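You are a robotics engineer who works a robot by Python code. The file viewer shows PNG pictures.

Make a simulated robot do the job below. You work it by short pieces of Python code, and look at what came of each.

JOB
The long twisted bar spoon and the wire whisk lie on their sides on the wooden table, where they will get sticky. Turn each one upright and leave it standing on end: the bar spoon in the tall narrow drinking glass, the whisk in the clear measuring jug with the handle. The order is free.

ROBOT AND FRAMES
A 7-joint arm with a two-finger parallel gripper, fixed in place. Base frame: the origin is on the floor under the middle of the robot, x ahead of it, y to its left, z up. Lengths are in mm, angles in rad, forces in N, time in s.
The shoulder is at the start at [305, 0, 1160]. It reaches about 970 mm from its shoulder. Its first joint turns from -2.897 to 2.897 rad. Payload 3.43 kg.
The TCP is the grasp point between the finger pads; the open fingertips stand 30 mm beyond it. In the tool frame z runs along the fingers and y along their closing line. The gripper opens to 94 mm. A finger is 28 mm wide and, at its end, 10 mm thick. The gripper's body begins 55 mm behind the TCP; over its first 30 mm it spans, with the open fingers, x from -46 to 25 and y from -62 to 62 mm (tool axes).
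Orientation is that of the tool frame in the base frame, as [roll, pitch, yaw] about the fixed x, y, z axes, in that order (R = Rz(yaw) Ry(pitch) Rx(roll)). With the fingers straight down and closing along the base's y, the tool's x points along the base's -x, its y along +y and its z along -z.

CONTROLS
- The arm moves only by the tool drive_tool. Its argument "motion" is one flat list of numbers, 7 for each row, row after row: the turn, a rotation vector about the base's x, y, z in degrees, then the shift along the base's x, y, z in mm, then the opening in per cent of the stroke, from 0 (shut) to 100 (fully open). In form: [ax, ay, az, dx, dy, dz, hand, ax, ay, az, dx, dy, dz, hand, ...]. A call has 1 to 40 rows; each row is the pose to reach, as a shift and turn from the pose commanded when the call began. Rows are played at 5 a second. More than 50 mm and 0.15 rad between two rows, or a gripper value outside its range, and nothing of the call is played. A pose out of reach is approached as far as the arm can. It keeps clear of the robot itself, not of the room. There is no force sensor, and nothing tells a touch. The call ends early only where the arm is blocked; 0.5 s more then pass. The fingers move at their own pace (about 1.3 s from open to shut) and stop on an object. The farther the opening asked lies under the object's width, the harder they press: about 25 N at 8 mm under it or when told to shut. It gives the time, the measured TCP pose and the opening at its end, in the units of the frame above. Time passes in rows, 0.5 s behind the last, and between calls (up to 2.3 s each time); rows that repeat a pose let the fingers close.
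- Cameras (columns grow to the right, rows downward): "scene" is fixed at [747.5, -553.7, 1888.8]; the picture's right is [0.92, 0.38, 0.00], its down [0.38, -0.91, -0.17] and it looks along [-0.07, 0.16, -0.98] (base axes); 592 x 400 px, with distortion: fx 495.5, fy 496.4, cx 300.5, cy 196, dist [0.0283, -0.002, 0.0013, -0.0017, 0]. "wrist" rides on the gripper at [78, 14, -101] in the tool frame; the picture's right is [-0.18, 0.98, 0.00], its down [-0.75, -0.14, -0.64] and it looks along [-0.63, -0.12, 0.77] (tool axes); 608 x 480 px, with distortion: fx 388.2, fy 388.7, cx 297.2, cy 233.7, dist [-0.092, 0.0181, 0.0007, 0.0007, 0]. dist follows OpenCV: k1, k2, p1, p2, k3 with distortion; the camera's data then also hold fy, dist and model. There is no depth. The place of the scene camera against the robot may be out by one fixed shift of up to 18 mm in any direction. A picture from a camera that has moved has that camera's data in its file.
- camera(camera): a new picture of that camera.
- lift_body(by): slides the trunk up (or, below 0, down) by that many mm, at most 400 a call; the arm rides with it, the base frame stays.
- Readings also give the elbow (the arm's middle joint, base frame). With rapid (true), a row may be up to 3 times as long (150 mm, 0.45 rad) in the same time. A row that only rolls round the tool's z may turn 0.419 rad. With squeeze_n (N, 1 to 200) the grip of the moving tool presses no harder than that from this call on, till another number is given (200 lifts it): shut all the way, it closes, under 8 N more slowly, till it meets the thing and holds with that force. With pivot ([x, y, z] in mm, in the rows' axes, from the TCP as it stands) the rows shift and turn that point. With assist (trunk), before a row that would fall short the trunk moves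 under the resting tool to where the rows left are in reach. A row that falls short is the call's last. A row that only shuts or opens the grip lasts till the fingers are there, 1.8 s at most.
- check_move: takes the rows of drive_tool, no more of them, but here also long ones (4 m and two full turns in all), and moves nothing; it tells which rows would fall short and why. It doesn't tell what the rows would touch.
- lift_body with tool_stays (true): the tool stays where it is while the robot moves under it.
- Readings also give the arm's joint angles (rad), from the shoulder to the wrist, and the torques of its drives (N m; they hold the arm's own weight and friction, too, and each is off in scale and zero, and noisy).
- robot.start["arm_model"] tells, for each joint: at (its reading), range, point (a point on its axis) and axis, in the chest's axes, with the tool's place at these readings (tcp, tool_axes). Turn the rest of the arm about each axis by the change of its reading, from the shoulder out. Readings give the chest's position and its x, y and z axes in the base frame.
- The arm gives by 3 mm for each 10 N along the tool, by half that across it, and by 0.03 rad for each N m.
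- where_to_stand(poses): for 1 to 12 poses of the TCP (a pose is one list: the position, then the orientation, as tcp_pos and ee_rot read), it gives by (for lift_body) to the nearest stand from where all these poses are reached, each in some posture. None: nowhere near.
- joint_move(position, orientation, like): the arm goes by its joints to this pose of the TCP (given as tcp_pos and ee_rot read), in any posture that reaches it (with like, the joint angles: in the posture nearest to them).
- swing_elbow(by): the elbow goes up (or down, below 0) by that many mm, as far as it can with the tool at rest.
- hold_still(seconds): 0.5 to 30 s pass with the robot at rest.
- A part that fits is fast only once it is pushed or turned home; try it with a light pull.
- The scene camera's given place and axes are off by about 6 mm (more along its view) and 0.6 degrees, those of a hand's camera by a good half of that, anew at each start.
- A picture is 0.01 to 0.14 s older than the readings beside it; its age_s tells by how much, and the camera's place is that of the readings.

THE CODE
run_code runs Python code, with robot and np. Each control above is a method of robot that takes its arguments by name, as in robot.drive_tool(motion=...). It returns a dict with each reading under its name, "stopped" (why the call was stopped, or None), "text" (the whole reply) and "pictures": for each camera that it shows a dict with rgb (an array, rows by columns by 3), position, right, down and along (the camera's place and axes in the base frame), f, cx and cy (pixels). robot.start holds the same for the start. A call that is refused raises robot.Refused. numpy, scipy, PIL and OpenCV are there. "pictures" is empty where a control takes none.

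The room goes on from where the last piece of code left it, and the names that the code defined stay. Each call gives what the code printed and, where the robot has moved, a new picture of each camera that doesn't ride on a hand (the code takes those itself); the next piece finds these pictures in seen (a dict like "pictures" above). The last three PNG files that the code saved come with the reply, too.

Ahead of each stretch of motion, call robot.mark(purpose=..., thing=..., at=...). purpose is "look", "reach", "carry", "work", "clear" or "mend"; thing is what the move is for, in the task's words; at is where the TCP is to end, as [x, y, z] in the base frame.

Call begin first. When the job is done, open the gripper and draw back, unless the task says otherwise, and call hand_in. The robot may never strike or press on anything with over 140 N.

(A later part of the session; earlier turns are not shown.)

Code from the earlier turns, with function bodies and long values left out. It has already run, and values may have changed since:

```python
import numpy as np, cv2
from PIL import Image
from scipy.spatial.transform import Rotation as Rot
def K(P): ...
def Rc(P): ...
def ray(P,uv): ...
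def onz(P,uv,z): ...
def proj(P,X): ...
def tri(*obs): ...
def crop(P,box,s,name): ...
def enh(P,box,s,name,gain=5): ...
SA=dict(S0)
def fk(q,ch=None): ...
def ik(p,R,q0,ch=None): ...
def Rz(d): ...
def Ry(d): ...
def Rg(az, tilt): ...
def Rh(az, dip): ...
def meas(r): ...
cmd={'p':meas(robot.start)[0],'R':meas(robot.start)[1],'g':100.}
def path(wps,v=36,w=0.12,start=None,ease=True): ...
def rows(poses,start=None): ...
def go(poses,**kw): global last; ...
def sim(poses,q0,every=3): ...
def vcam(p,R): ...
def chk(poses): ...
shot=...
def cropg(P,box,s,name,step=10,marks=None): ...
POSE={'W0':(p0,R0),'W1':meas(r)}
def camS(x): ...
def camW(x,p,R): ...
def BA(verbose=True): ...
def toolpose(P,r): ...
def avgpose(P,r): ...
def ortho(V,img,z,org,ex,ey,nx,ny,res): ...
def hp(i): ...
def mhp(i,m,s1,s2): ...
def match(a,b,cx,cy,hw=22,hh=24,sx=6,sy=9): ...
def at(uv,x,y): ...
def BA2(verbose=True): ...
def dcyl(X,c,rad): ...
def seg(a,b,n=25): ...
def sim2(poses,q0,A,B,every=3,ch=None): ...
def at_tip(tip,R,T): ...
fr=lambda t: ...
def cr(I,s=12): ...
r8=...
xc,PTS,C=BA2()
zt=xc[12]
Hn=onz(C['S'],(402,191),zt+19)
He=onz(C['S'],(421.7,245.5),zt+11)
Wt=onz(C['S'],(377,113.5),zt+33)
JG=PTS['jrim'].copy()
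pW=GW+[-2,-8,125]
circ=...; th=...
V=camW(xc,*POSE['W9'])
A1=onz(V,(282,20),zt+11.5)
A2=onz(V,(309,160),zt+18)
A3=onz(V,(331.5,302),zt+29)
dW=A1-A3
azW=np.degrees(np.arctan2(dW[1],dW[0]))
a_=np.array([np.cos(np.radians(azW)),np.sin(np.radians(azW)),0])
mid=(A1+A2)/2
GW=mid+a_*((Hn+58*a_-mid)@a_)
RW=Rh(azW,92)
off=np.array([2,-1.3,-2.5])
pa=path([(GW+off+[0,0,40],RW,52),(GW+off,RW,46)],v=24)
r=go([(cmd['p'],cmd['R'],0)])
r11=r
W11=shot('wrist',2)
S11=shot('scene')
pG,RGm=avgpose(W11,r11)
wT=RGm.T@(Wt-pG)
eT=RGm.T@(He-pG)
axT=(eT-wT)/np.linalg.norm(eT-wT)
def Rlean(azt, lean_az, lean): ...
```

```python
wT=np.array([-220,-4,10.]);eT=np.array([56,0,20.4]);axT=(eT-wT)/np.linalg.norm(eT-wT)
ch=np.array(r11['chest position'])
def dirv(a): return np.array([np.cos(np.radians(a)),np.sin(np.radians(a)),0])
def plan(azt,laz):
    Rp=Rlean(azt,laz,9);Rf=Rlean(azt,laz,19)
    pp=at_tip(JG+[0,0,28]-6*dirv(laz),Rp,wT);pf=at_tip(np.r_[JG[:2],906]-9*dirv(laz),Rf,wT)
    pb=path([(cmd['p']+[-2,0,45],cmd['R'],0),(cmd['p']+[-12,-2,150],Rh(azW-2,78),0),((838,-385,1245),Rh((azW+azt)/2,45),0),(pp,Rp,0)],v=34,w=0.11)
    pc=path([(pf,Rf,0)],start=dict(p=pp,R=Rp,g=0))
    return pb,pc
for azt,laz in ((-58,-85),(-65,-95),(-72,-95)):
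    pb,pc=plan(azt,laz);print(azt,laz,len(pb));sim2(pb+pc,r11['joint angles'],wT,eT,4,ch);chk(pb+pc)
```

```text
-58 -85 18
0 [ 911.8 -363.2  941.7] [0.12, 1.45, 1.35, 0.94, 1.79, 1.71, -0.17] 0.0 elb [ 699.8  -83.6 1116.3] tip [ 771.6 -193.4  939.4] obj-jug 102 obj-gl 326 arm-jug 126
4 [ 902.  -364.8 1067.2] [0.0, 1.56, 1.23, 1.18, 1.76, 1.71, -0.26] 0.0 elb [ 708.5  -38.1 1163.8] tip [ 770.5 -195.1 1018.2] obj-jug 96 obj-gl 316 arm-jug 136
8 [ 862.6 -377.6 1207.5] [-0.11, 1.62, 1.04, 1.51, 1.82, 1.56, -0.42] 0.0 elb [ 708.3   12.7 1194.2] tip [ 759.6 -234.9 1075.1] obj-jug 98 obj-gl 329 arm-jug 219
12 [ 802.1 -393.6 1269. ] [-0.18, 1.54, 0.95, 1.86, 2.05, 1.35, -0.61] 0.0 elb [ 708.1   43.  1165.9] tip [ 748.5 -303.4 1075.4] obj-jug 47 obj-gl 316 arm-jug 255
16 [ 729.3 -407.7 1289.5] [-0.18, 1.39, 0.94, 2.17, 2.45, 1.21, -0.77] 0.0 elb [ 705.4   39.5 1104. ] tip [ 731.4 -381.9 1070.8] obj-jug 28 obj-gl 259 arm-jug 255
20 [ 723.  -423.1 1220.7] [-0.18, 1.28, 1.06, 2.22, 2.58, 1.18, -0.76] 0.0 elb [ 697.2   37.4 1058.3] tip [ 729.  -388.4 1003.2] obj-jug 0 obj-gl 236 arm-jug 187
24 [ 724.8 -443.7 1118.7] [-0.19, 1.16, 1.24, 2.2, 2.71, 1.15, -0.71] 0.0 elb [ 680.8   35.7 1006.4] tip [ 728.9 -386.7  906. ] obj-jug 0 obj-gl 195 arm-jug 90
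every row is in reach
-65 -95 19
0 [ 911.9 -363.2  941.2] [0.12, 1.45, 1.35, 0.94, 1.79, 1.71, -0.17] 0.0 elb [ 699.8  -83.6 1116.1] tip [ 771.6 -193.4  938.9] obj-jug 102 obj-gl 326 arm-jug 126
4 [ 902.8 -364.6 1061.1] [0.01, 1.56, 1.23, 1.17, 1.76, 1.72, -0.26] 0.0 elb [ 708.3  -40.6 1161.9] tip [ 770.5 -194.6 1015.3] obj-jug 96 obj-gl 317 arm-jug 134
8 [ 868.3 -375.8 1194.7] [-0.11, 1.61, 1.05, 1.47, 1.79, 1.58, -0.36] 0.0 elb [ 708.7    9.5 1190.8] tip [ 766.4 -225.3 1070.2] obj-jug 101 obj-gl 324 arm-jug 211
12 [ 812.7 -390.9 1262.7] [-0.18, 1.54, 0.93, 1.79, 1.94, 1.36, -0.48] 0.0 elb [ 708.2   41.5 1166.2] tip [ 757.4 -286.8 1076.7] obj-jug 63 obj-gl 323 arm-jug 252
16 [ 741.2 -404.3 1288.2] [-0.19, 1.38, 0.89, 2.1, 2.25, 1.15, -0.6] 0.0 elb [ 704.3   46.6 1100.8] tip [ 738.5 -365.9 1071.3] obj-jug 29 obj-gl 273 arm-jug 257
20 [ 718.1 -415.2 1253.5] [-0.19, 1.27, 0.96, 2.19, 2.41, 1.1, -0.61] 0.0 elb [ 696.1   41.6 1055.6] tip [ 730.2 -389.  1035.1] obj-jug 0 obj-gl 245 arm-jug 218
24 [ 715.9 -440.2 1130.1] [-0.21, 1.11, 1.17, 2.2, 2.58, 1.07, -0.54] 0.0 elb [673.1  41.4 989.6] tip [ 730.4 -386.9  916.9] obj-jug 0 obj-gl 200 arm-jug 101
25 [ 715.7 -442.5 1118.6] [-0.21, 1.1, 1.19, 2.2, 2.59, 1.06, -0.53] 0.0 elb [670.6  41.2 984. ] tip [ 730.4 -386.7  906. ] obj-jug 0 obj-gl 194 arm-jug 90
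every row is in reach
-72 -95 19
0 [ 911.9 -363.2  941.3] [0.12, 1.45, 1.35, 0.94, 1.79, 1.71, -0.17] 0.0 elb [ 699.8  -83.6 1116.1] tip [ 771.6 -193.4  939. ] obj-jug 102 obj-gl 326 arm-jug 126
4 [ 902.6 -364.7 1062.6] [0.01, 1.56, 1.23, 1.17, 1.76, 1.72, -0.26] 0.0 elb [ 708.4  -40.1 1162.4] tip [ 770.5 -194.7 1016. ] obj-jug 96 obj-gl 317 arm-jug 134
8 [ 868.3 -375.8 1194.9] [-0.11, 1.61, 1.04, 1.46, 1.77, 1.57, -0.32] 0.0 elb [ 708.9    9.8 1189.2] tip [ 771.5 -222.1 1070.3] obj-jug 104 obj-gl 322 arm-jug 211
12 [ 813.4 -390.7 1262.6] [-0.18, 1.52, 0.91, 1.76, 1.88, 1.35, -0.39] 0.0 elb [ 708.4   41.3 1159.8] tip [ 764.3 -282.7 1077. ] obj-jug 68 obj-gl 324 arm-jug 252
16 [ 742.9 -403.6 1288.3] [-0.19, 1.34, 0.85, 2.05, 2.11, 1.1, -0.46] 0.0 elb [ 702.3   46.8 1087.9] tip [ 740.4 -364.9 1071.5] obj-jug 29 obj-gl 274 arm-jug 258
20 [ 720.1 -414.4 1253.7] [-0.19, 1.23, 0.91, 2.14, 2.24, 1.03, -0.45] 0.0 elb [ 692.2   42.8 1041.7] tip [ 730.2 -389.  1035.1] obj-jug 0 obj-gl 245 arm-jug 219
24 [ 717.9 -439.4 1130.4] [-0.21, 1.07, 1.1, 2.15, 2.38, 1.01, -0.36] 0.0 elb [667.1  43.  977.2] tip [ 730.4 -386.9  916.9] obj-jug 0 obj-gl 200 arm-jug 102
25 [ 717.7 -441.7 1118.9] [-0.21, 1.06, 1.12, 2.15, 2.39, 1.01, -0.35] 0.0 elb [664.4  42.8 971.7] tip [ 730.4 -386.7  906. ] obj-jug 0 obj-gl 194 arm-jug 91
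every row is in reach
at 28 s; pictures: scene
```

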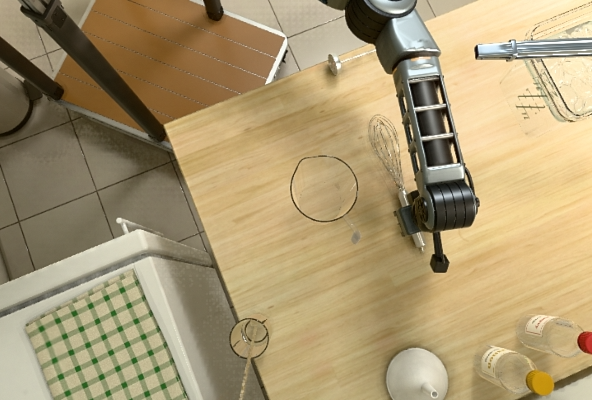

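```python
azt,laz=-61,-90
pb,pc=plan(azt,laz)
if 'every row' in chk(pb+pc):
    robot.mark(purpose='carry',thing='wire whisk',at=[float(x) for x in pc[-1][0]])
    r=go(pb);r12=r;W12=shot('wrist',2);S12=shot('scene');toolpose(W12,r)
    p,R=avgpose(W12,r);print('tip',p+R@wT)
    bal=np.array([p+R@(wT+55*axT+27*np.array([0,np.cos(t),np.sin(t)])) for t in th[::2]])
    cropg(S12,(260,110,390,270),7,'a.png',marks=proj(C['S'],np.vstack([[p+R@wT,p+R@eT,JG],bal])))
    Image.fromarray(np.hstack([W11['rgb'][:330,150:470],W12['rgb'][:330,150:470]])).resize((1280,660),Image.BICUBIC).save('b.png')
```

```text
every row is in reach
time: 32.4
tcp_pos: [716.6, -406.1, 1291.4]
ee_rot: [-2.623, -1.448, -1.579]
finger_gap: 0.0
joint angles: [-0.187, 1.365, 0.935, 2.199, 2.445, 1.159, -0.745]
joint torques: [-0.27, 19.92, -9.12, -0.11, 0.8, -0.95, 0.16]
elbow: [702.0, 44.0, 1095.1]
joints allow a turn about the tool's z of: [2.269, -3.316]
trunk travel left (down, up): [-270.0, 220.0]
chest position: [306.0, 0.5, 1154.6]
chest axes: [[1.0, 0.0, -0.0016], [0.0, 1.0, 0.0], [0.0016, 0.0, 1.0]]
err [-3.5  2.5  1.7] [0.3 0.2 0.3] stopped None
from cam [ 715.4 -407.3 1291.5] reading [ 716.6 -406.1 1291.4] cmd [ 720.1 -408.6 1289.7] rot diff [-0.2, -0.0, -0.07]
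tip [ 724.6 -386.9 1072.3]
at 32 s; pictures: scene, a.png, b.png
```

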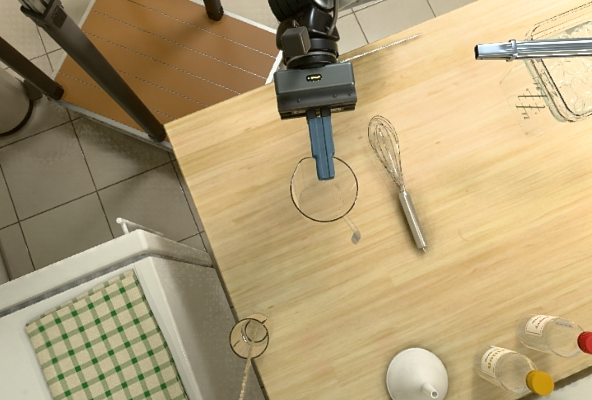

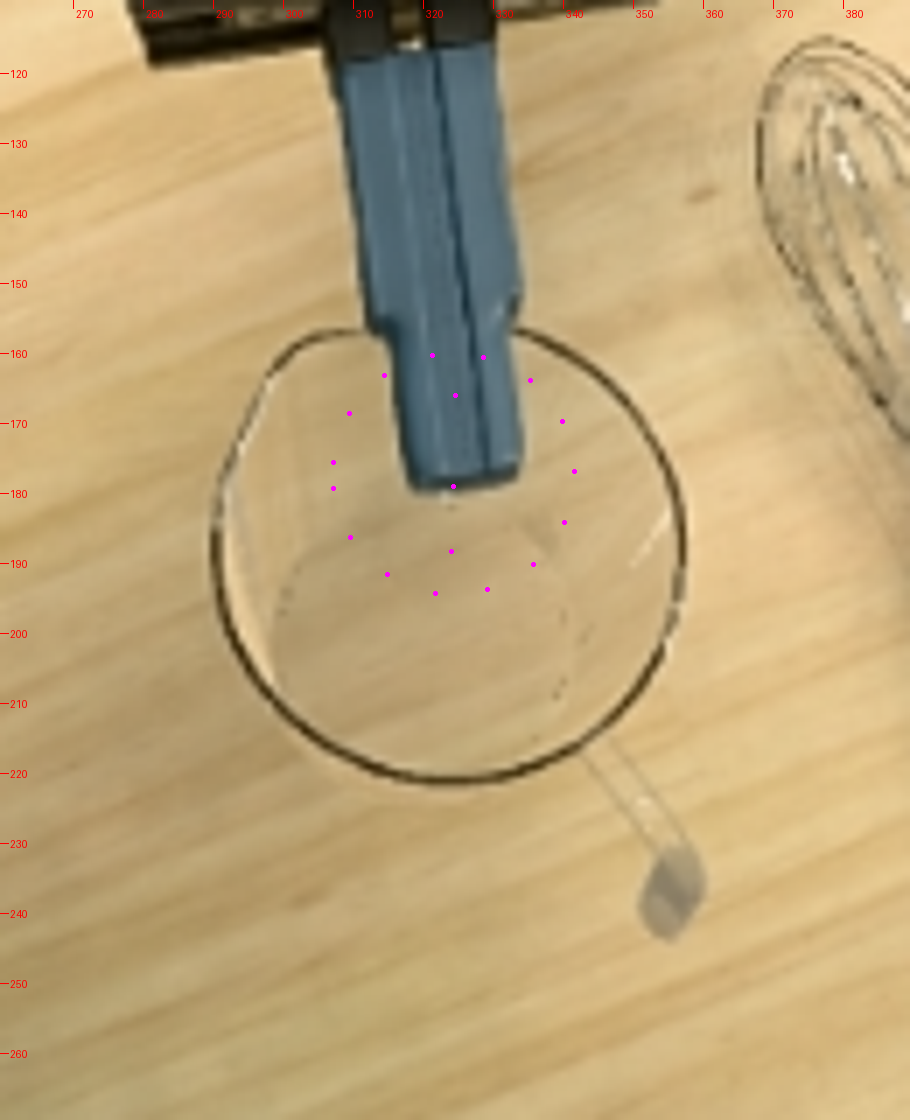

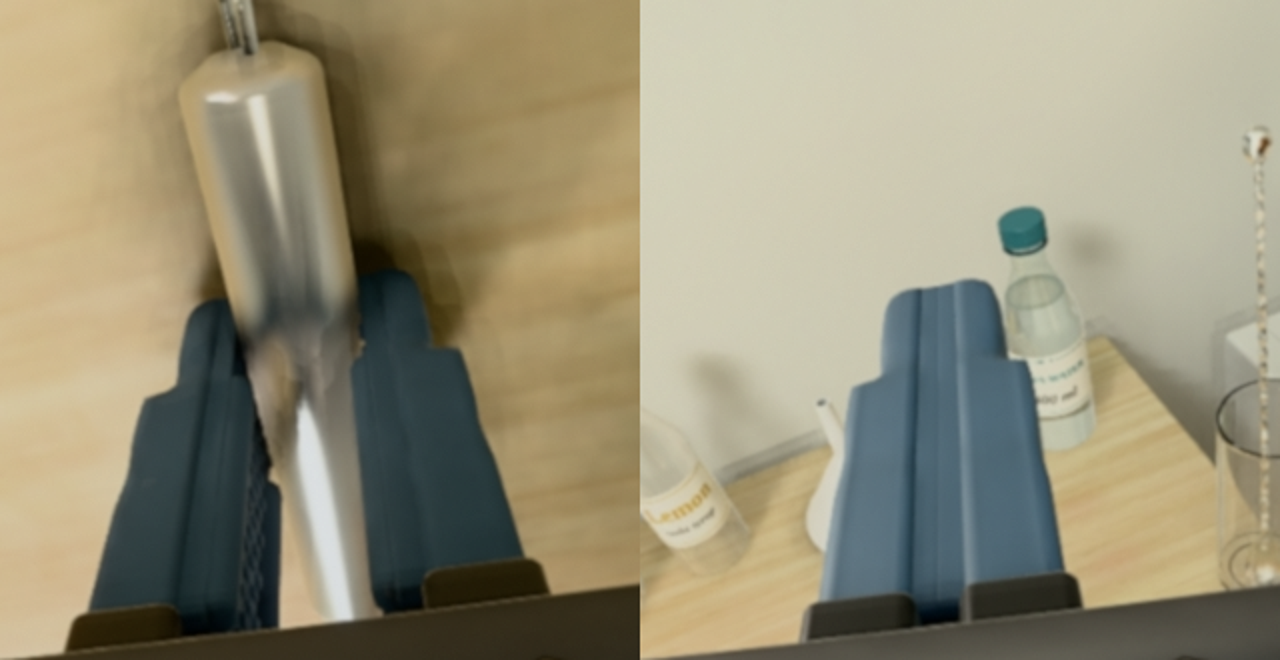

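```python
S12=shot('scene',6)
cropg(SA,(355,105,440,262),7,'a.png');cropg(S12,(355,105,440,262),7,'b.png')
Image.fromarray(np.hstack([np.array(Image.open('a.png')),np.array(Image.open('b.png'))])).save('c.png')
import os;os.remove('a.png');os.remove('b.png')
V=camW(xc,np.zeros(3),np.eye(3))
def onplane(V,uv,ax,val):
    o,d=ray(V,uv);return o+d*(val-o[ax])/d[ax]
print('rib start',onplane(V,(326,178),0,14),'tip',onplane(V,(329,137),0,14))
# handle axis in W11 from its two edges
for a,b in [((239,48),(311,37)),((263,150),(327,140))]:
    da=ray(V,a)[1];db=ray(V,b)[1];ang=np.arccos(da@db);m=(da+db)/np.linalg.norm(da+db)
    print([ (D,V['position']+m*(D/2/np.sin(ang/2))) for D in (20,21,22,23)])
```

```text
rib start [14.   8.5  2.7] tip [14.  11.  29.3]
[(20, array([51.5,  0.5, 16.4])), (21, array([50.3, -0. , 22. ])), (22, array([49. , -0.6, 27.7])), (23, array([47.7, -1.2, 33.4]))]
[(20, array([22. ,  0.4, 11.8])), (21, array([19.2, -0.2, 17.2])), (22, array([16.5, -0.7, 22.7])), (23, array([13.8, -1.3, 28.1]))]
at 32 s; pictures: c.png
```

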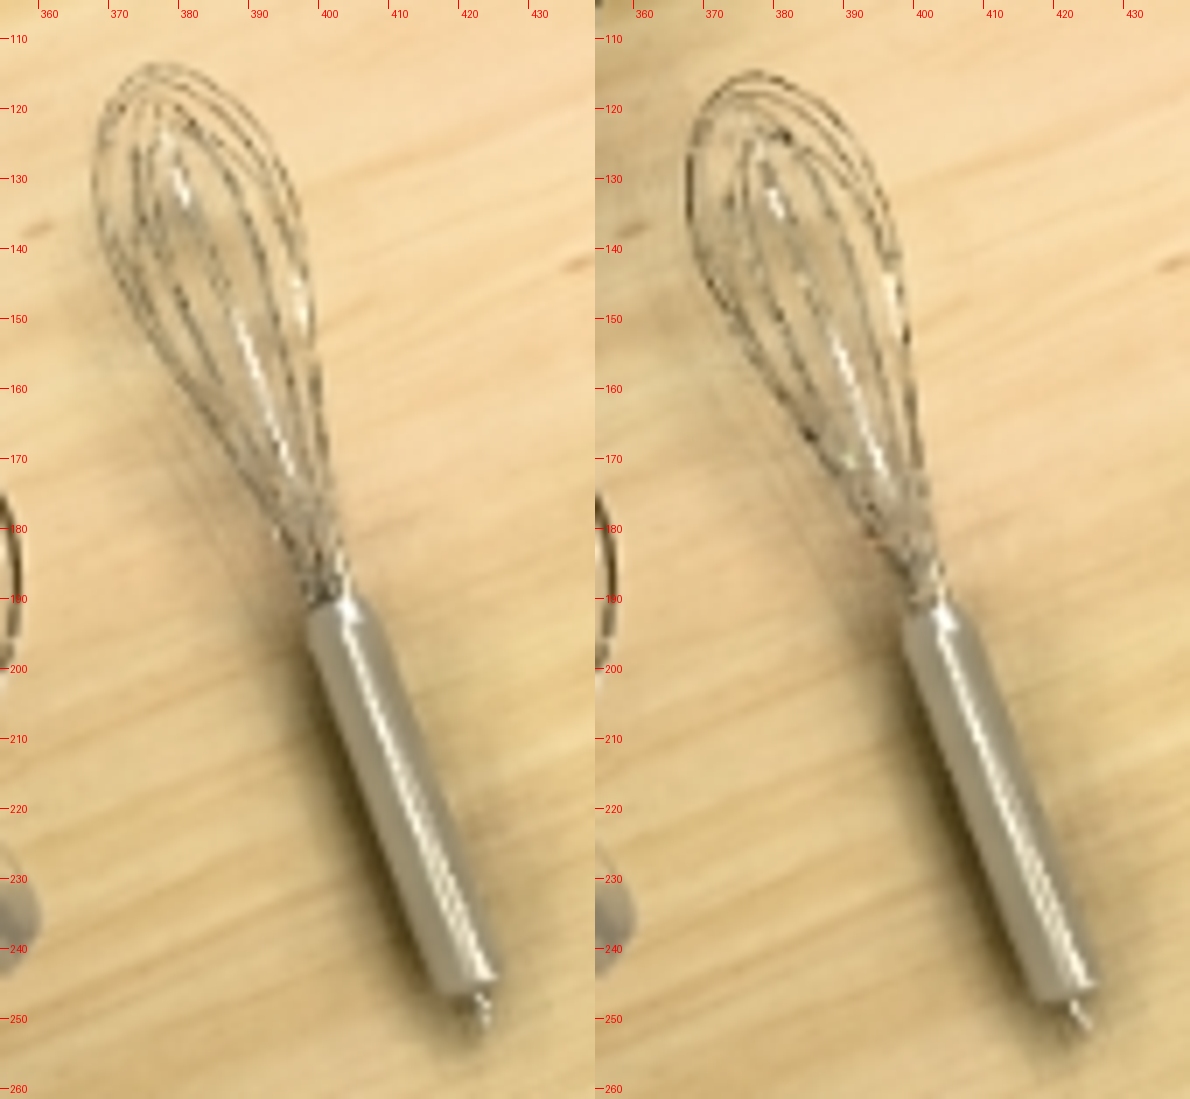

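```python
sh=onz(C['S'],(402.1,192.3),zt+19)-onz(C['S'],(402,191),zt+19);print(sh)
Hn2=Hn+sh;He2=onz(C['S'],(421.8,246.7),zt+11);Wt2=onz(C['S'],(377,115),zt+31)
azW=-49.2;a_=dirv(azW)
def rimclear(p,R,back=-125):
    rim=JG+np.c_[58*np.cos(np.linspace(0,6.28,120)),58*np.sin(np.linspace(0,6.28,120)),np.zeros(120)]
    X=(rim-p)@R
    def bd(lo,hi): return np.linalg.norm(np.maximum(np.maximum(np.array(lo)-X,X-np.array(hi)),0),axis=1).min()
    return round(bd((-46,-62,back),(25,62,-55)),1),round(bd((-14,-45,-55),(14,45,30)),1)
for dn in (25,32,40):
  for tl in (5,9):
    g=mid+sh+a_*((Hn2+dn*a_-mid-sh)@a_);g[2]=930.5;Rw=Rh(azW,90+tl)
    wT=Rw.T@(Wt2-g);eT=Rw.T@(He2-g);axT=(eT-wT)/np.linalg.norm(eT-wT)
    o=[]
    for azt,laz in ((-61,-90),(-65,-78),(-68,-68)):
        Rf=Rlean(azt,laz,19);pf=at_tip(np.r_[JG[:2],903]-9*dirv(laz),Rf,wT);o.append(rimclear(pf,Rf))
    print(dn,tl,g,wT,o)
```

```text
[ 1.1 -2.4  0. ]
25 5 [ 889.8 -339.3  930.5] [-187.    -5.2   17.6] [(np.float64(10.9), np.float64(19.3)), (np.float64(14.8), np.float64(19.4)), (np.float64(17.3), np.float64(19.4))]
25 9 [ 889.8 -339.3  930.5] [-185.3   -5.2   30.6] [(np.float64(15.7), np.float64(17.3)), (np.float64(19.5), np.float64(17.5)), (np.float64(22.1), np.float64(17.6))]
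32 5 [ 894.3 -344.6  930.5] [-194.    -5.2   18.2] [(np.float64(17.6), np.float64(26.3)), (np.float64(21.5), np.float64(26.4)), (np.float64(24.0), np.float64(26.4))]
32 9 [ 894.3 -344.6  930.5] [-192.3   -5.2   31.7] [(np.float64(22.4), np.float64(24.3)), (np.float64(26.2), np.float64(24.5)), (np.float64(28.8), np.float64(24.5))]
40 5 [ 899.6 -350.7  930.5] [-202.    -5.2   18.9] [(np.float64(25.2), np.float64(34.3)), (np.float64(29.2), np.float64(34.4)), (np.float64(31.8), np.float64(34.4))]
40 9 [ 899.6 -350.7  930.5] [-200.2   -5.2   32.9] [(np.float64(30.0), np.float64(32.3)), (np.float64(33.9), np.float64(32.4)), (np.float64(36.6), np.float64(32.5))]
at 32 s; pictures: none, as the robot has not moved
```

```python
azW=-49.5;a_=dirv(azW)
GW=mid+sh+a_*((Hn2+30*a_-mid-sh)@a_);GW[2]=930.6;RW=Rh(azW,95)
off=np.array([1.8,-.8,-1.5]);print(GW)
pa=path([((822,-375,1215),Rh(-55,50),46),(GW+off+[-6,2,110],Rh(azW,90),46),(GW+off+[0,0,30],RW,46)],v=40,w=0.13)
pa=pa[:-1]+path([(GW+off,RW,42)],v=12,start=dict(p=pa[-2][0],R=pa[-2][1],g=46),ease=False)
sim2(pa,r12['joint angles'],np.array([0,40,30.]),np.array([-46,62,-55.]),3,ch)
if 'every row' in chk(pa):
    robot.mark(purpose='mend',thing='wire whisk',at=[float(x) for x in GW])
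    r=go(pa);r13=r;W13=shot('wrist',2);toolpose(W13,r)
    cropg(W13,(100,0,520,340),3,'a.png',20)
```

```text
[ 893.1 -343.   930.6]
0 [ 726.4 -406.9 1288.8] [-0.19, 1.38, 0.94, 2.16, 2.4, 1.16, -0.72] 0.0 elb [ 704.4   45.5 1100.9] tip [ 706.1 -452.1 1282.3] obj-jug 207 obj-gl 300 arm-jug 254
3 [ 773.5 -392.7 1265.7] [-0.2, 1.5, 0.94, 1.97, 2.09, 1.32, -0.63] 0.0 elb [ 707.3   50.9 1148.3] tip [ 753.5 -436.2 1251.2] obj-jug 206 obj-gl 291 arm-jug 248
6 [ 818.3 -376.5 1219.6] [-0.17, 1.57, 0.99, 1.73, 1.87, 1.52, -0.52] 0.0 elb [ 708.3   35.6 1176.5] tip [ 796.8 -415.7 1197.3] obj-jug 155 obj-gl 282 arm-jug 219
9 [ 860.4 -355.4 1143.7] [-0.1, 1.58, 1.11, 1.46, 1.76, 1.7, -0.4] 0.0 elb [ 709.8    7.9 1177.2] tip [ 835.1 -388.4 1116. ] obj-jug 87 obj-gl 287 arm-jug 169
12 [ 889.  -341.8 1038.6] [0.02, 1.54, 1.26, 1.14, 1.73, 1.84, -0.27] 0.0 elb [ 708.   -44.6 1154.6] tip [ 858.6 -367.8 1008.6] obj-jug 52 obj-gl 307 arm-jug 120
15 [ 894.7 -343.2  962. ] [0.06, 1.46, 1.33, 1.05, 1.77, 1.8, -0.22] 0.0 elb [ 704.4  -60.5 1119.9] tip [ 862.8 -367.4  932.1] obj-jug 41 obj-gl 307 arm-jug 115
18 [ 894.9 -343.8  929.1] [0.06, 1.42, 1.35, 1.03, 1.79, 1.77, -0.21] 0.0 elb [ 702.2  -63.3 1103.5] tip [ 862.8 -367.8  899.2] obj-jug 41 obj-gl 306 arm-jug 115
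every row is in reach
time: 36.7
tcp_pos: [895.0, -342.2, 930.7]
ee_rot: [-3.141, 0.091, -0.862]
finger_gap: 39.6
joint angles: [0.049, 1.459, 1.44, 1.045, 1.714, 1.717, -0.222]
joint torques: [-0.32, 28.27, -8.63, 1.13, 0.21, -0.18, 0.1]
elbow: [702.1, -59.5, 1121.2]
joints allow a turn about the tool's z of: [3.142, -2.793]
trunk travel left (down, up): [-270.0, 220.0]
chest position: [306.3, 0.1, 1161.6]
chest axes: [[1.0, 0.0, -0.0016], [0.0, 1.0, 0.0002], [0.0016, -0.0002, 1.0]]
err [0.1 1.6 1.6] [0.2 0.1 0.1] stopped None
from cam [ 893.1 -340.9  930.1] reading [ 895.  -342.2  930.7] cmd [ 894.9 -343.8  929.1] rot diff [-0.04, 0.07, -0.03]
at 37 s; pictures: scene, a.png
```

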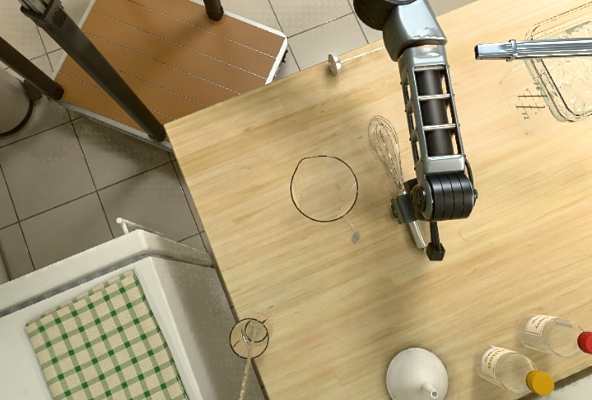

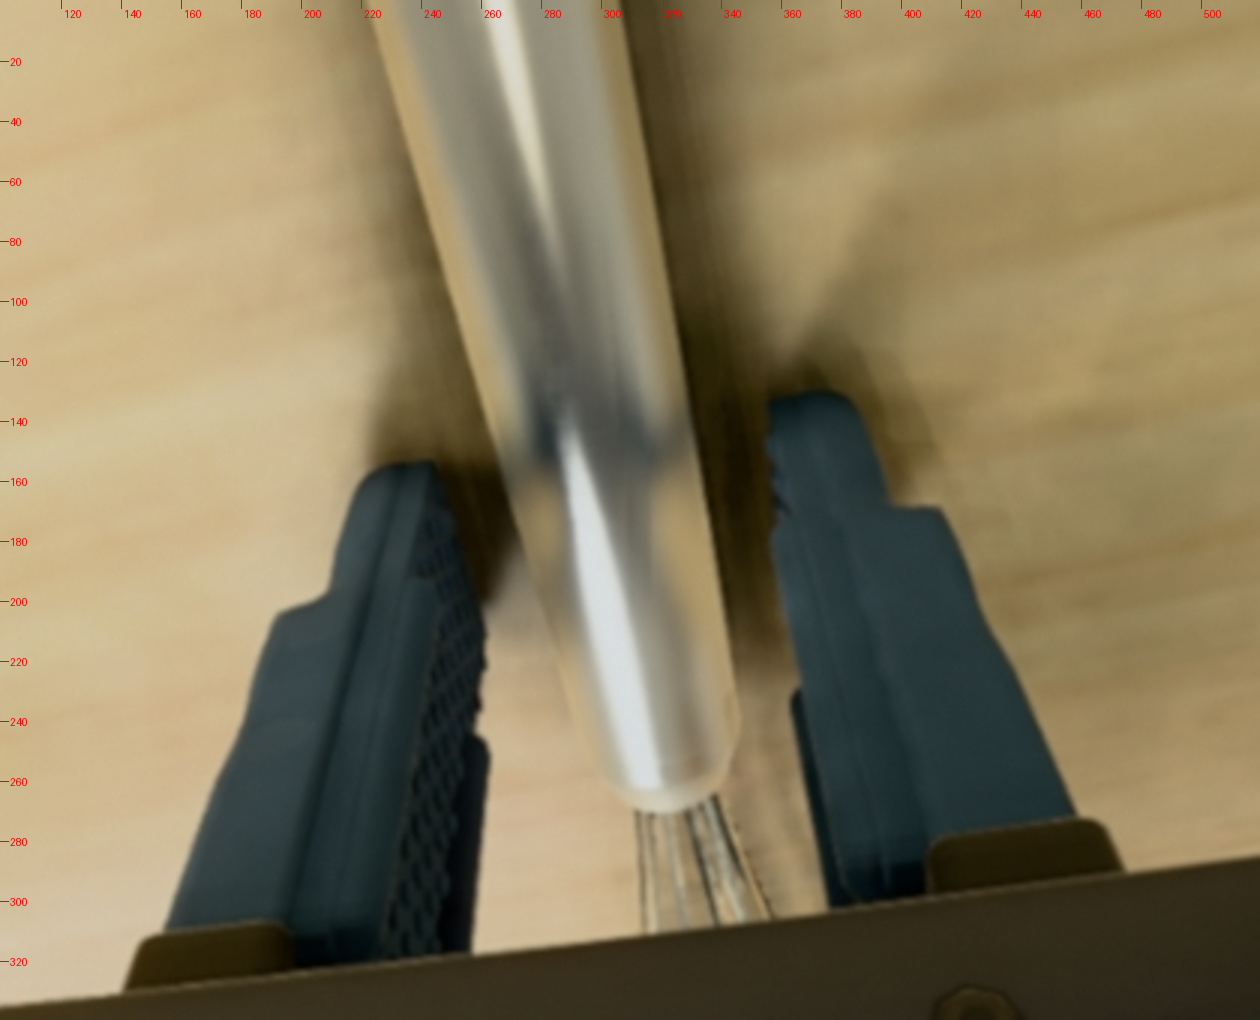

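```python
r=go([(cmd['p'],cmd['R'],0)],squeeze_n=200);r14=r;W14=shot('wrist',2);S14=shot('scene')
robot.mark(purpose='carry',thing='wire whisk',at=[722,-435,1092])
r=go(path([(cmd['p']+[0,0,35],cmd['R'],0)],v=10));r15=r;W15=shot('wrist',2);S15=shot('scene')
Image.fromarray(np.hstack([W14['rgb'][:330,150:470],W15['rgb'][:330,150:470]])).resize((1920,990),Image.BICUBIC).save('a.png')
Image.fromarray(np.hstack([S14['rgb'][95:275,350:460],S15['rgb'][95:275,350:460]])).resize((1320,1080),Image.BICUBIC).save('b.png')
```

```text
time: 37.7
tcp_pos: [894.1, -340.1, 931.5]
ee_rot: [-3.141, 0.091, -0.861]
finger_gap: 19.2
joint angles: [0.047, 1.459, 1.44, 1.049, 1.714, 1.717, -0.223]
joint torques: [0.67, 27.19, -8.6, 2.13, -0.27, -0.04, 0.05]
elbow: [704.1, -61.1, 1123.9]
joints allow a turn about the tool's z of: [3.142, -2.793]
trunk travel left (down, up): [-278.0, 212.0]
chest position: [306.4, 0.1, 1161.5]
chest axes: [[1.0, 0.0, -0.0017], [0.0, 1.0, 0.0002], [0.0017, -0.0002, 1.0]]
err [-0.8  3.7  2.4] [0.2 0.1 0.2] stopped None
time: 39.2
tcp_pos: [894.2, -341.6, 965.3]
ee_rot: [-3.141, 0.091, -0.861]
finger_gap: 19.2
joint angles: [0.051, 1.504, 1.419, 1.049, 1.684, 1.758, -0.229]
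joint torques: [0.81, 29.68, -9.5, 0.8, -0.04, 0.05, 0.17]
elbow: [704.5, -59.6, 1140.9]
joints allow a turn about the tool's z of: [3.142, -2.793]
trunk travel left (down, up): [-278.0, 212.0]
chest position: [306.5, 0.0, 1161.5]
chest axes: [[1.0, 0.0, -0.0018], [0.0, 1.0, 0.0003], [0.0018, -0.0003, 1.0]]
err [-0.7  2.2  1.2] [0.2 0.1 0.2] stopped None
at 39 s; pictures: scene, a.png, b.png
```

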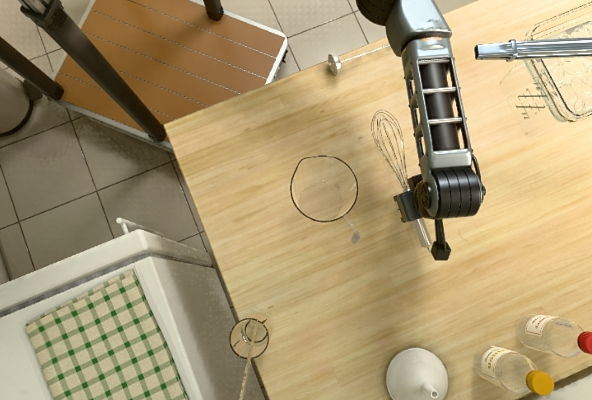

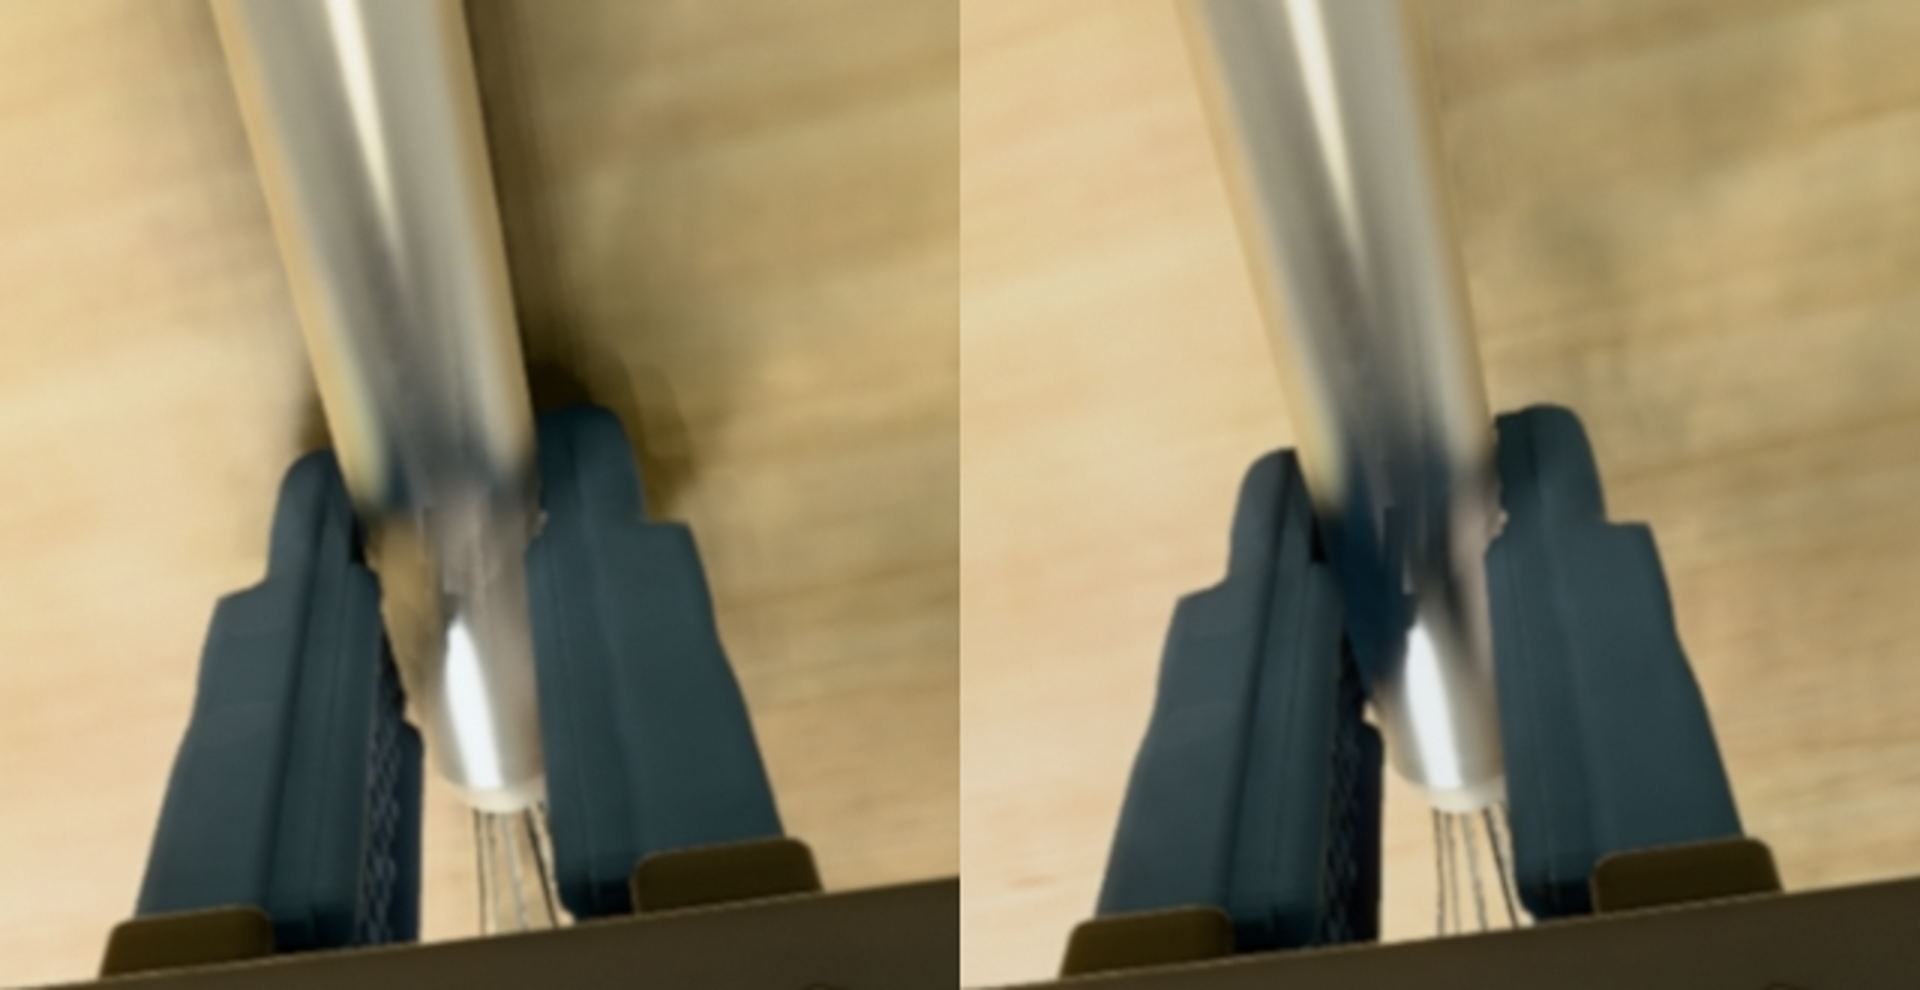

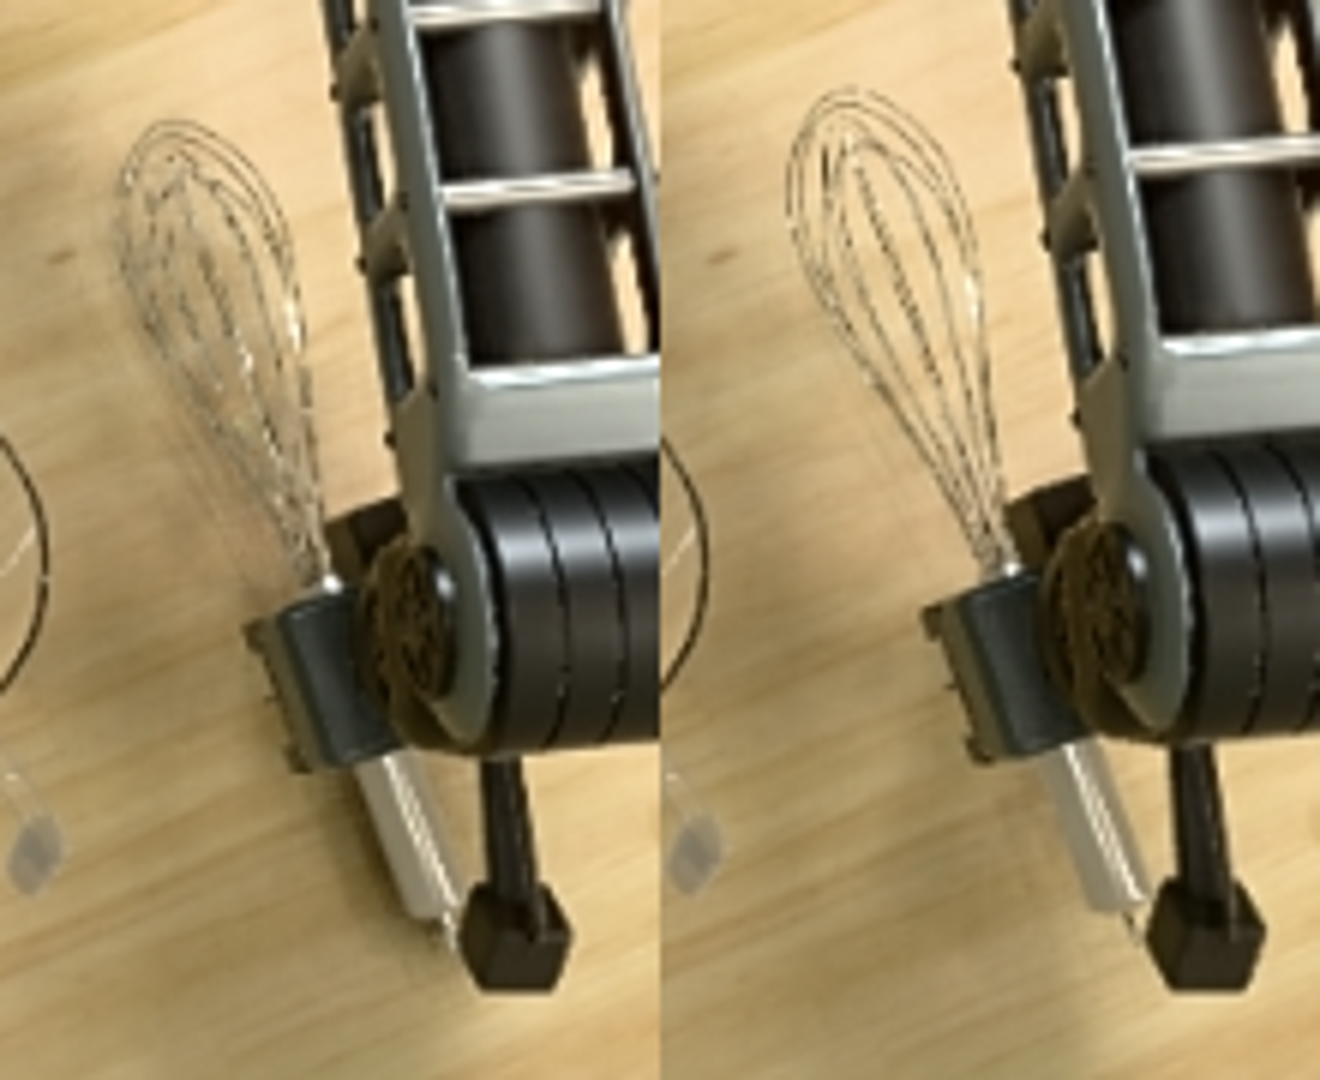

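```python
p14,R14=avgpose(W14,r14);p15,R15=avgpose(W15,r15)
pG=(p14+p15-[0,0,35])/2
wT=R14.T@(onz(C['S'],(377.5,114.5),zt+31)-pG);eT=R14.T@(onz(C['S'],(421.5,247),zt+11)-pG);print(wT,eT,proj(C['S'],p15+R15@wT))
wT[1]=(wT[1]-eT[1]);eT[1]=0;wT[1]*=.8
axT=(eT-wT)/np.linalg.norm(eT-wT);print(wT,eT)
azt,laz=-63,-86
off=np.array([3,-1.5,-1.5])
Rp=Rlean(azt,laz,9);Rf=Rlean(azt,laz,19)
pp=at_tip(JG+[0,0,26]-6*dirv(laz),Rp,wT)+off;pf=at_tip(np.r_[JG[:2],905]-9*dirv(laz),Rf,wT)+off
pb=path([(cmd['p']+[-6,-2,95],Rh(azW-2,84),0),((835,-380,1212),Rh((azW+azt)/2,48),0),(pp,Rp,0)],v=24,w=0.085)
pc=path([(pf,Rf,0)],start=dict(p=pp,R=Rp,g=0));print(len(pb),rimclear(pf,Rf))
sim2(pb+pc,r15['joint angles'],wT,eT,3,np.array(r15['chest position']))
if 'every row' in chk(pb+pc):
    robot.mark(purpose='carry',thing='wire whisk',at=[float(x) for x in pf])
    r=go(pb);r16=r;W16=shot('wrist',2);S16=shot('scene');toolpose(W16,r)
    p,R=avgpose(W16,r);print('tip',p+R@wT)
    bal=np.array([p+R@(wT+55*axT+27*np.array([0,np.cos(t),np.sin(t)])) for t in th[::2]])
    cropg(S16,(260,110,390,270),7,'a.png',marks=proj(C['S'],np.vstack([[p+R@wT,p+R@eT,JG],bal])))
    Image.fromarray(np.hstack([W15['rgb'][:330,150:470],W16['rgb'][:330,150:470]])).resize((1280,660),Image.BICUBIC).save('b.png')
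```

```text
[-192.2   -4.3   18.7] [85.4  0.5 13.7] [[380.1 108.8]]
[-192.2   -3.8   18.7] [85.4  0.  13.7]
22 (np.float64(17.6), np.float64(25.5))
0 [ 894.9 -343.8  972.6] [0.05, 1.51, 1.41, 1.05, 1.69, 1.75, -0.22] 0.0 elb [ 705.1  -57.6 1144.2] tip [ 772.8 -194.2  967.6] obj-jug 102 obj-gl 325 arm-jug 115
3 [ 891.1 -345.  1037. ] [-0.02, 1.57, 1.34, 1.19, 1.68, 1.73, -0.27] 0.0 elb [ 708.5  -30.3 1170.4] tip [ 774.  -194.4 1007.3] obj-jug 99 obj-gl 319 arm-jug 119
6 [ 880.9 -350.9 1104.8] [-0.1, 1.61, 1.24, 1.36, 1.69, 1.64, -0.33] 0.0 elb [ 708.9    3.7 1189.2] tip [ 774.4 -205.3 1036. ] obj-jug 94 obj-gl 313 arm-jug 149
9 [ 859.2 -366.4 1171.8] [-0.16, 1.62, 1.14, 1.53, 1.74, 1.53, -0.4] 0.0 elb [ 707.1   28.3 1200.1] tip [ 770.  -235.5 1061.3] obj-jug 91 obj-gl 318 arm-jug 189
12 [ 832.3 -381.1 1214.5] [-0.2, 1.6, 1.07, 1.71, 1.84, 1.4, -0.49] 0.0 elb [ 706.    48.  1191.8] tip [ 765.5 -273.1 1069.1] obj-jug 71 obj-gl 320 arm-jug 215
15 [ 799.6 -392.1 1238.8] [-0.24, 1.53, 1.03, 1.89, 2.0, 1.26, -0.57] 0.0 elb [ 704.9   63.5 1165.4] tip [ 758.8 -313.5 1067.2] obj-jug 37 obj-gl 306 arm-jug 226
18 [ 758.8 -402.1 1255.3] [-0.25, 1.43, 1.01, 2.07, 2.21, 1.15, -0.67] 0.0 elb [ 702.7   67.3 1127.6] tip [ 745.4 -358.4 1067.7] obj-jug 25 obj-gl 278 arm-jug 231
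21 [ 726.4 -408.4 1259.2] [-0.24, 1.34, 1.01, 2.19, 2.41, 1.09, -0.72] 0.0 elb [ 698.7   61.3 1090.6] tip [ 732.2 -391.2 1066.9] obj-jug 24 obj-gl 250 arm-jug 226
24 [ 727.2 -420.6 1190.9] [-0.24, 1.26, 1.13, 2.2, 2.49, 1.08, -0.69] 0.0 elb [ 690.5   60.8 1054.8] tip [ 732.1 -389.9 1000.2] obj-jug 0 obj-gl 234 arm-jug 161
27 [ 728.3 -436.5 1101.3] [-0.25, 1.16, 1.28, 2.18, 2.6, 1.06, -0.65] 0.0 elb [ 676.1   57.9 1011.4] tip [ 732.  -388.4  914.3] obj-jug 0 obj-gl 199 arm-jug 76
28 [ 728.4 -438.5 1089.9] [-0.25, 1.15, 1.29, 2.17, 2.61, 1.05, -0.64] 0.0 elb [ 674.    57.3 1006.2] tip [ 732.  -388.2  903.5] obj-jug 0 obj-gl 193 arm-jug 65
every row is in reach
time: 44.0
tcp_pos: [724.3, -406.4, 1260.9]
ee_rot: [-2.884, -1.399, -1.353]
finger_gap: 19.4
joint angles: [-0.248, 1.368, 1.021, 2.194, 2.396, 1.086, -0.75]
joint torques: [-0.81, 20.04, -10.59, -0.04, 0.87, -1.04, 0.12]
elbow: [697.6, 63.8, 1102.1]
joints allow a turn about the tool's z of: [2.094, -3.316]
trunk travel left (down, up): [-278.0, 212.0]
chest position: [306.9, -0.7, 1160.7]
chest axes: [[1.0, 0.0001, -0.0016], [-0.0001, 1.0, 0.0001], [0.0016, -0.0001, 1.0]]
err [-2.1  2.   1.7] [0.1 0.3 0.1] stopped None
from cam [ 724.1 -407.3 1261.7] reading [ 724.3 -406.4 1260.9] cmd [ 726.4 -408.4 1259.2] rot diff [-0.15, -0.03, 0.02]
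tip [ 729.  -389.7 1069. ]
at 44 s; pictures: scene, a.png, b.png
```

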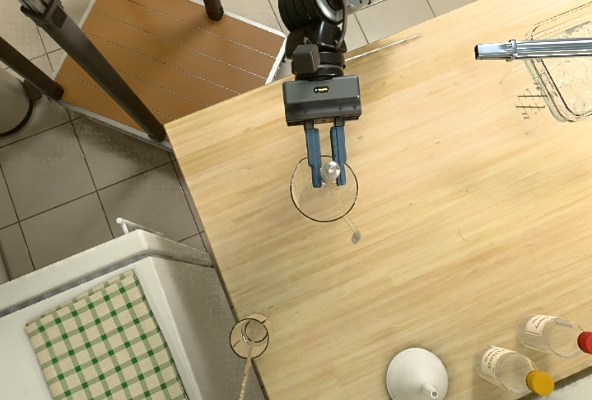

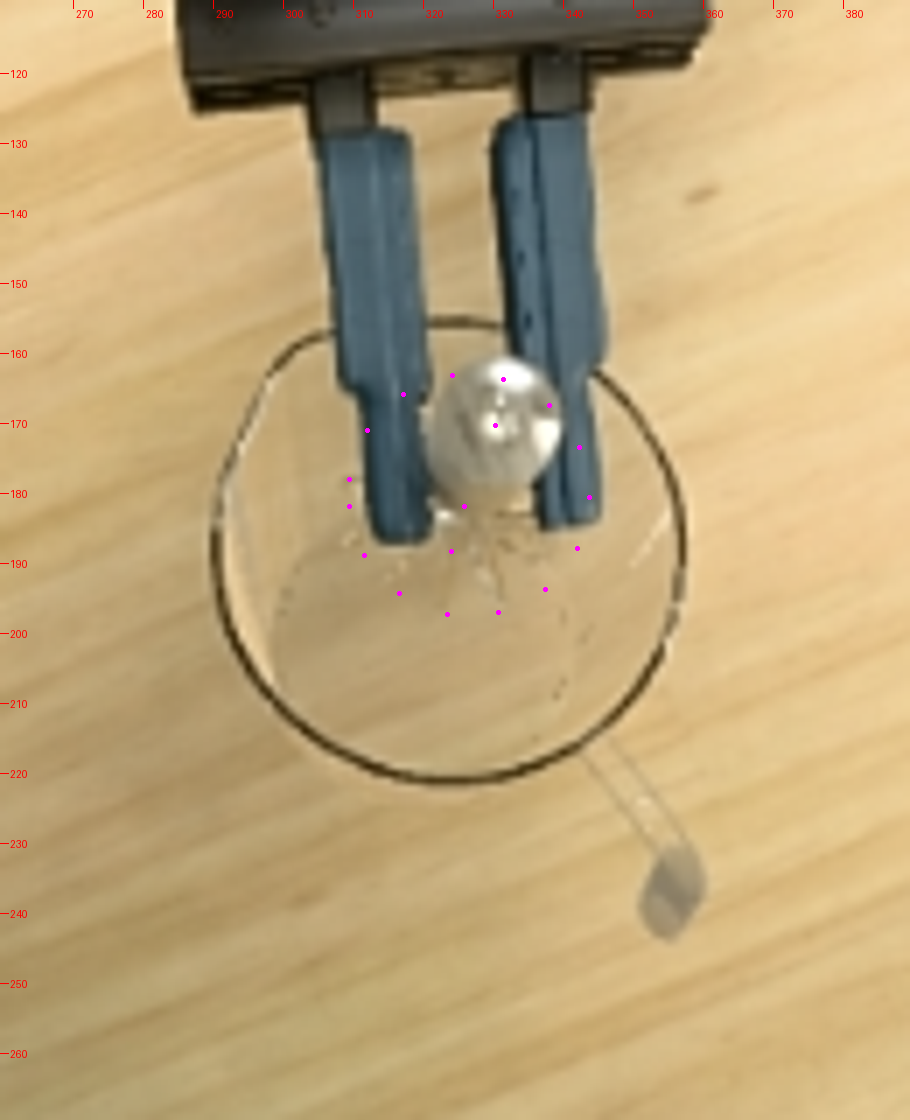

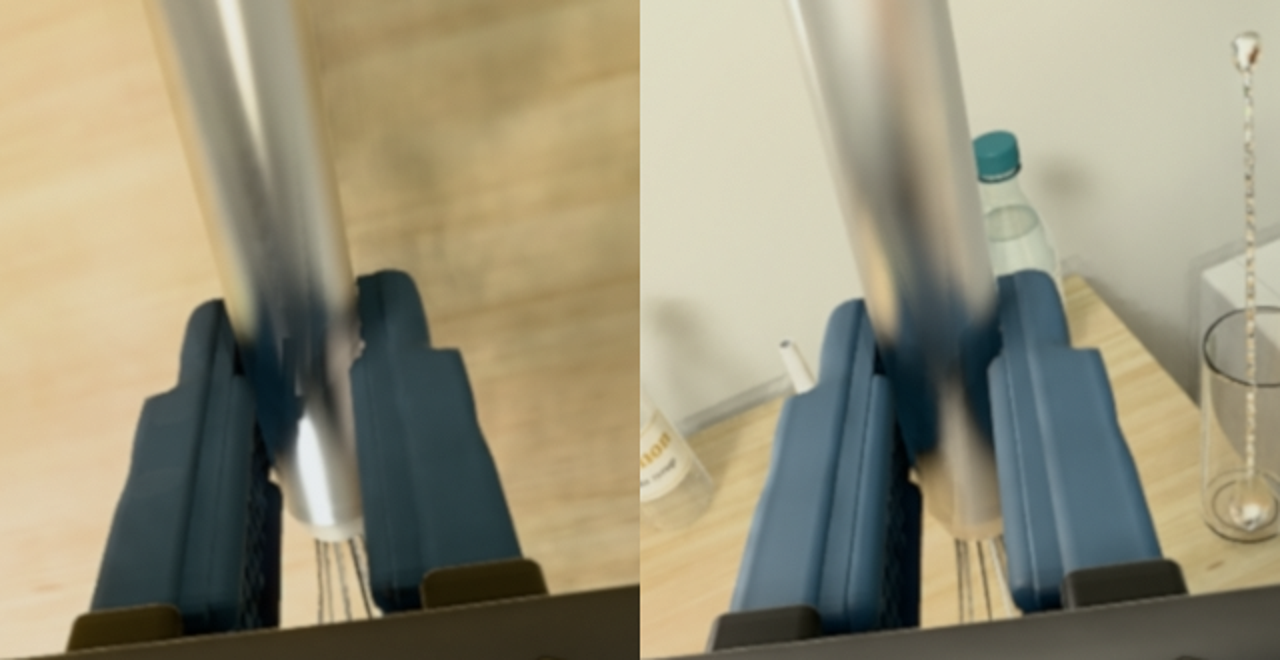

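```python
off=np.array([2.3,-1.7,-1.5])
pf=at_tip(np.r_[JG[:2],906]-9*dirv(laz),Rf,wT)+off
Rm=Rlean(azt,laz,18.5)
pc=path([(at_tip(np.r_[JG[:2],925]-9*dirv(laz),Rm,wT)+off,Rm,0)],v=22)
pc=pc[:-1]+path([(pf,Rf,0)],v=7,start=dict(p=pc[-2][0],R=pc[-2][1],g=0),ease=False)
if 'every row' in chk(pc):
    r=go(pc);r17=r;W17=shot('wrist',2);S17=shot('scene');toolpose(W17,r)
    p,R=avgpose(W17,r);print('tip',p+R@wT,rimclear(p,R))
    cropg(S17,(260,110,390,270),7,'a.png',marks=proj(C['S'],np.vstack([[p+R@wT,p+R@eT,JG],circ(JG,58)])))
    Image.fromarray(np.hstack([W16['rgb'][:330,150:470],W17['rgb'][:330,150:470]])).resize((1280,660),Image.BICUBIC).save('b.png')
```

```text
every row is in reach
time: 46.8
tcp_pos: [726.6, -437.3, 1093.2]
ee_rot: [-2.806, -1.227, -1.43]
finger_gap: 19.4
joint angles: [-0.258, 1.162, 1.3, 2.183, 2.609, 1.056, -0.663]
joint torques: [-0.45, 19.67, -10.41, 2.84, 0.91, -1.07, 0.1]
elbow: [675.5, 56.9, 1012.5]
joints allow a turn about the tool's z of: [4.538, -3.491]
trunk travel left (down, up): [-278.0, 212.0]
chest position: [307.2, -1.1, 1161.9]
chest axes: [[1.0, 0.0, -0.0016], [0.0, 1.0, 0.0001], [0.0016, -0.0001, 1.0]]
err [-1.1  1.4  2.3] [-0.   0.3 -0. ] stopped None
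from cam [ 725.5 -437.9 1091.7] reading [ 726.6 -437.3 1093.2] cmd [ 727.7 -438.7 1090.9] rot diff [-0.16, -0.0, -0.03]
tip [ 728.8 -387.6  905.9] (np.float64(20.6), np.float64(27.6))
at 47 s; pictures: scene, a.png, b.png
```

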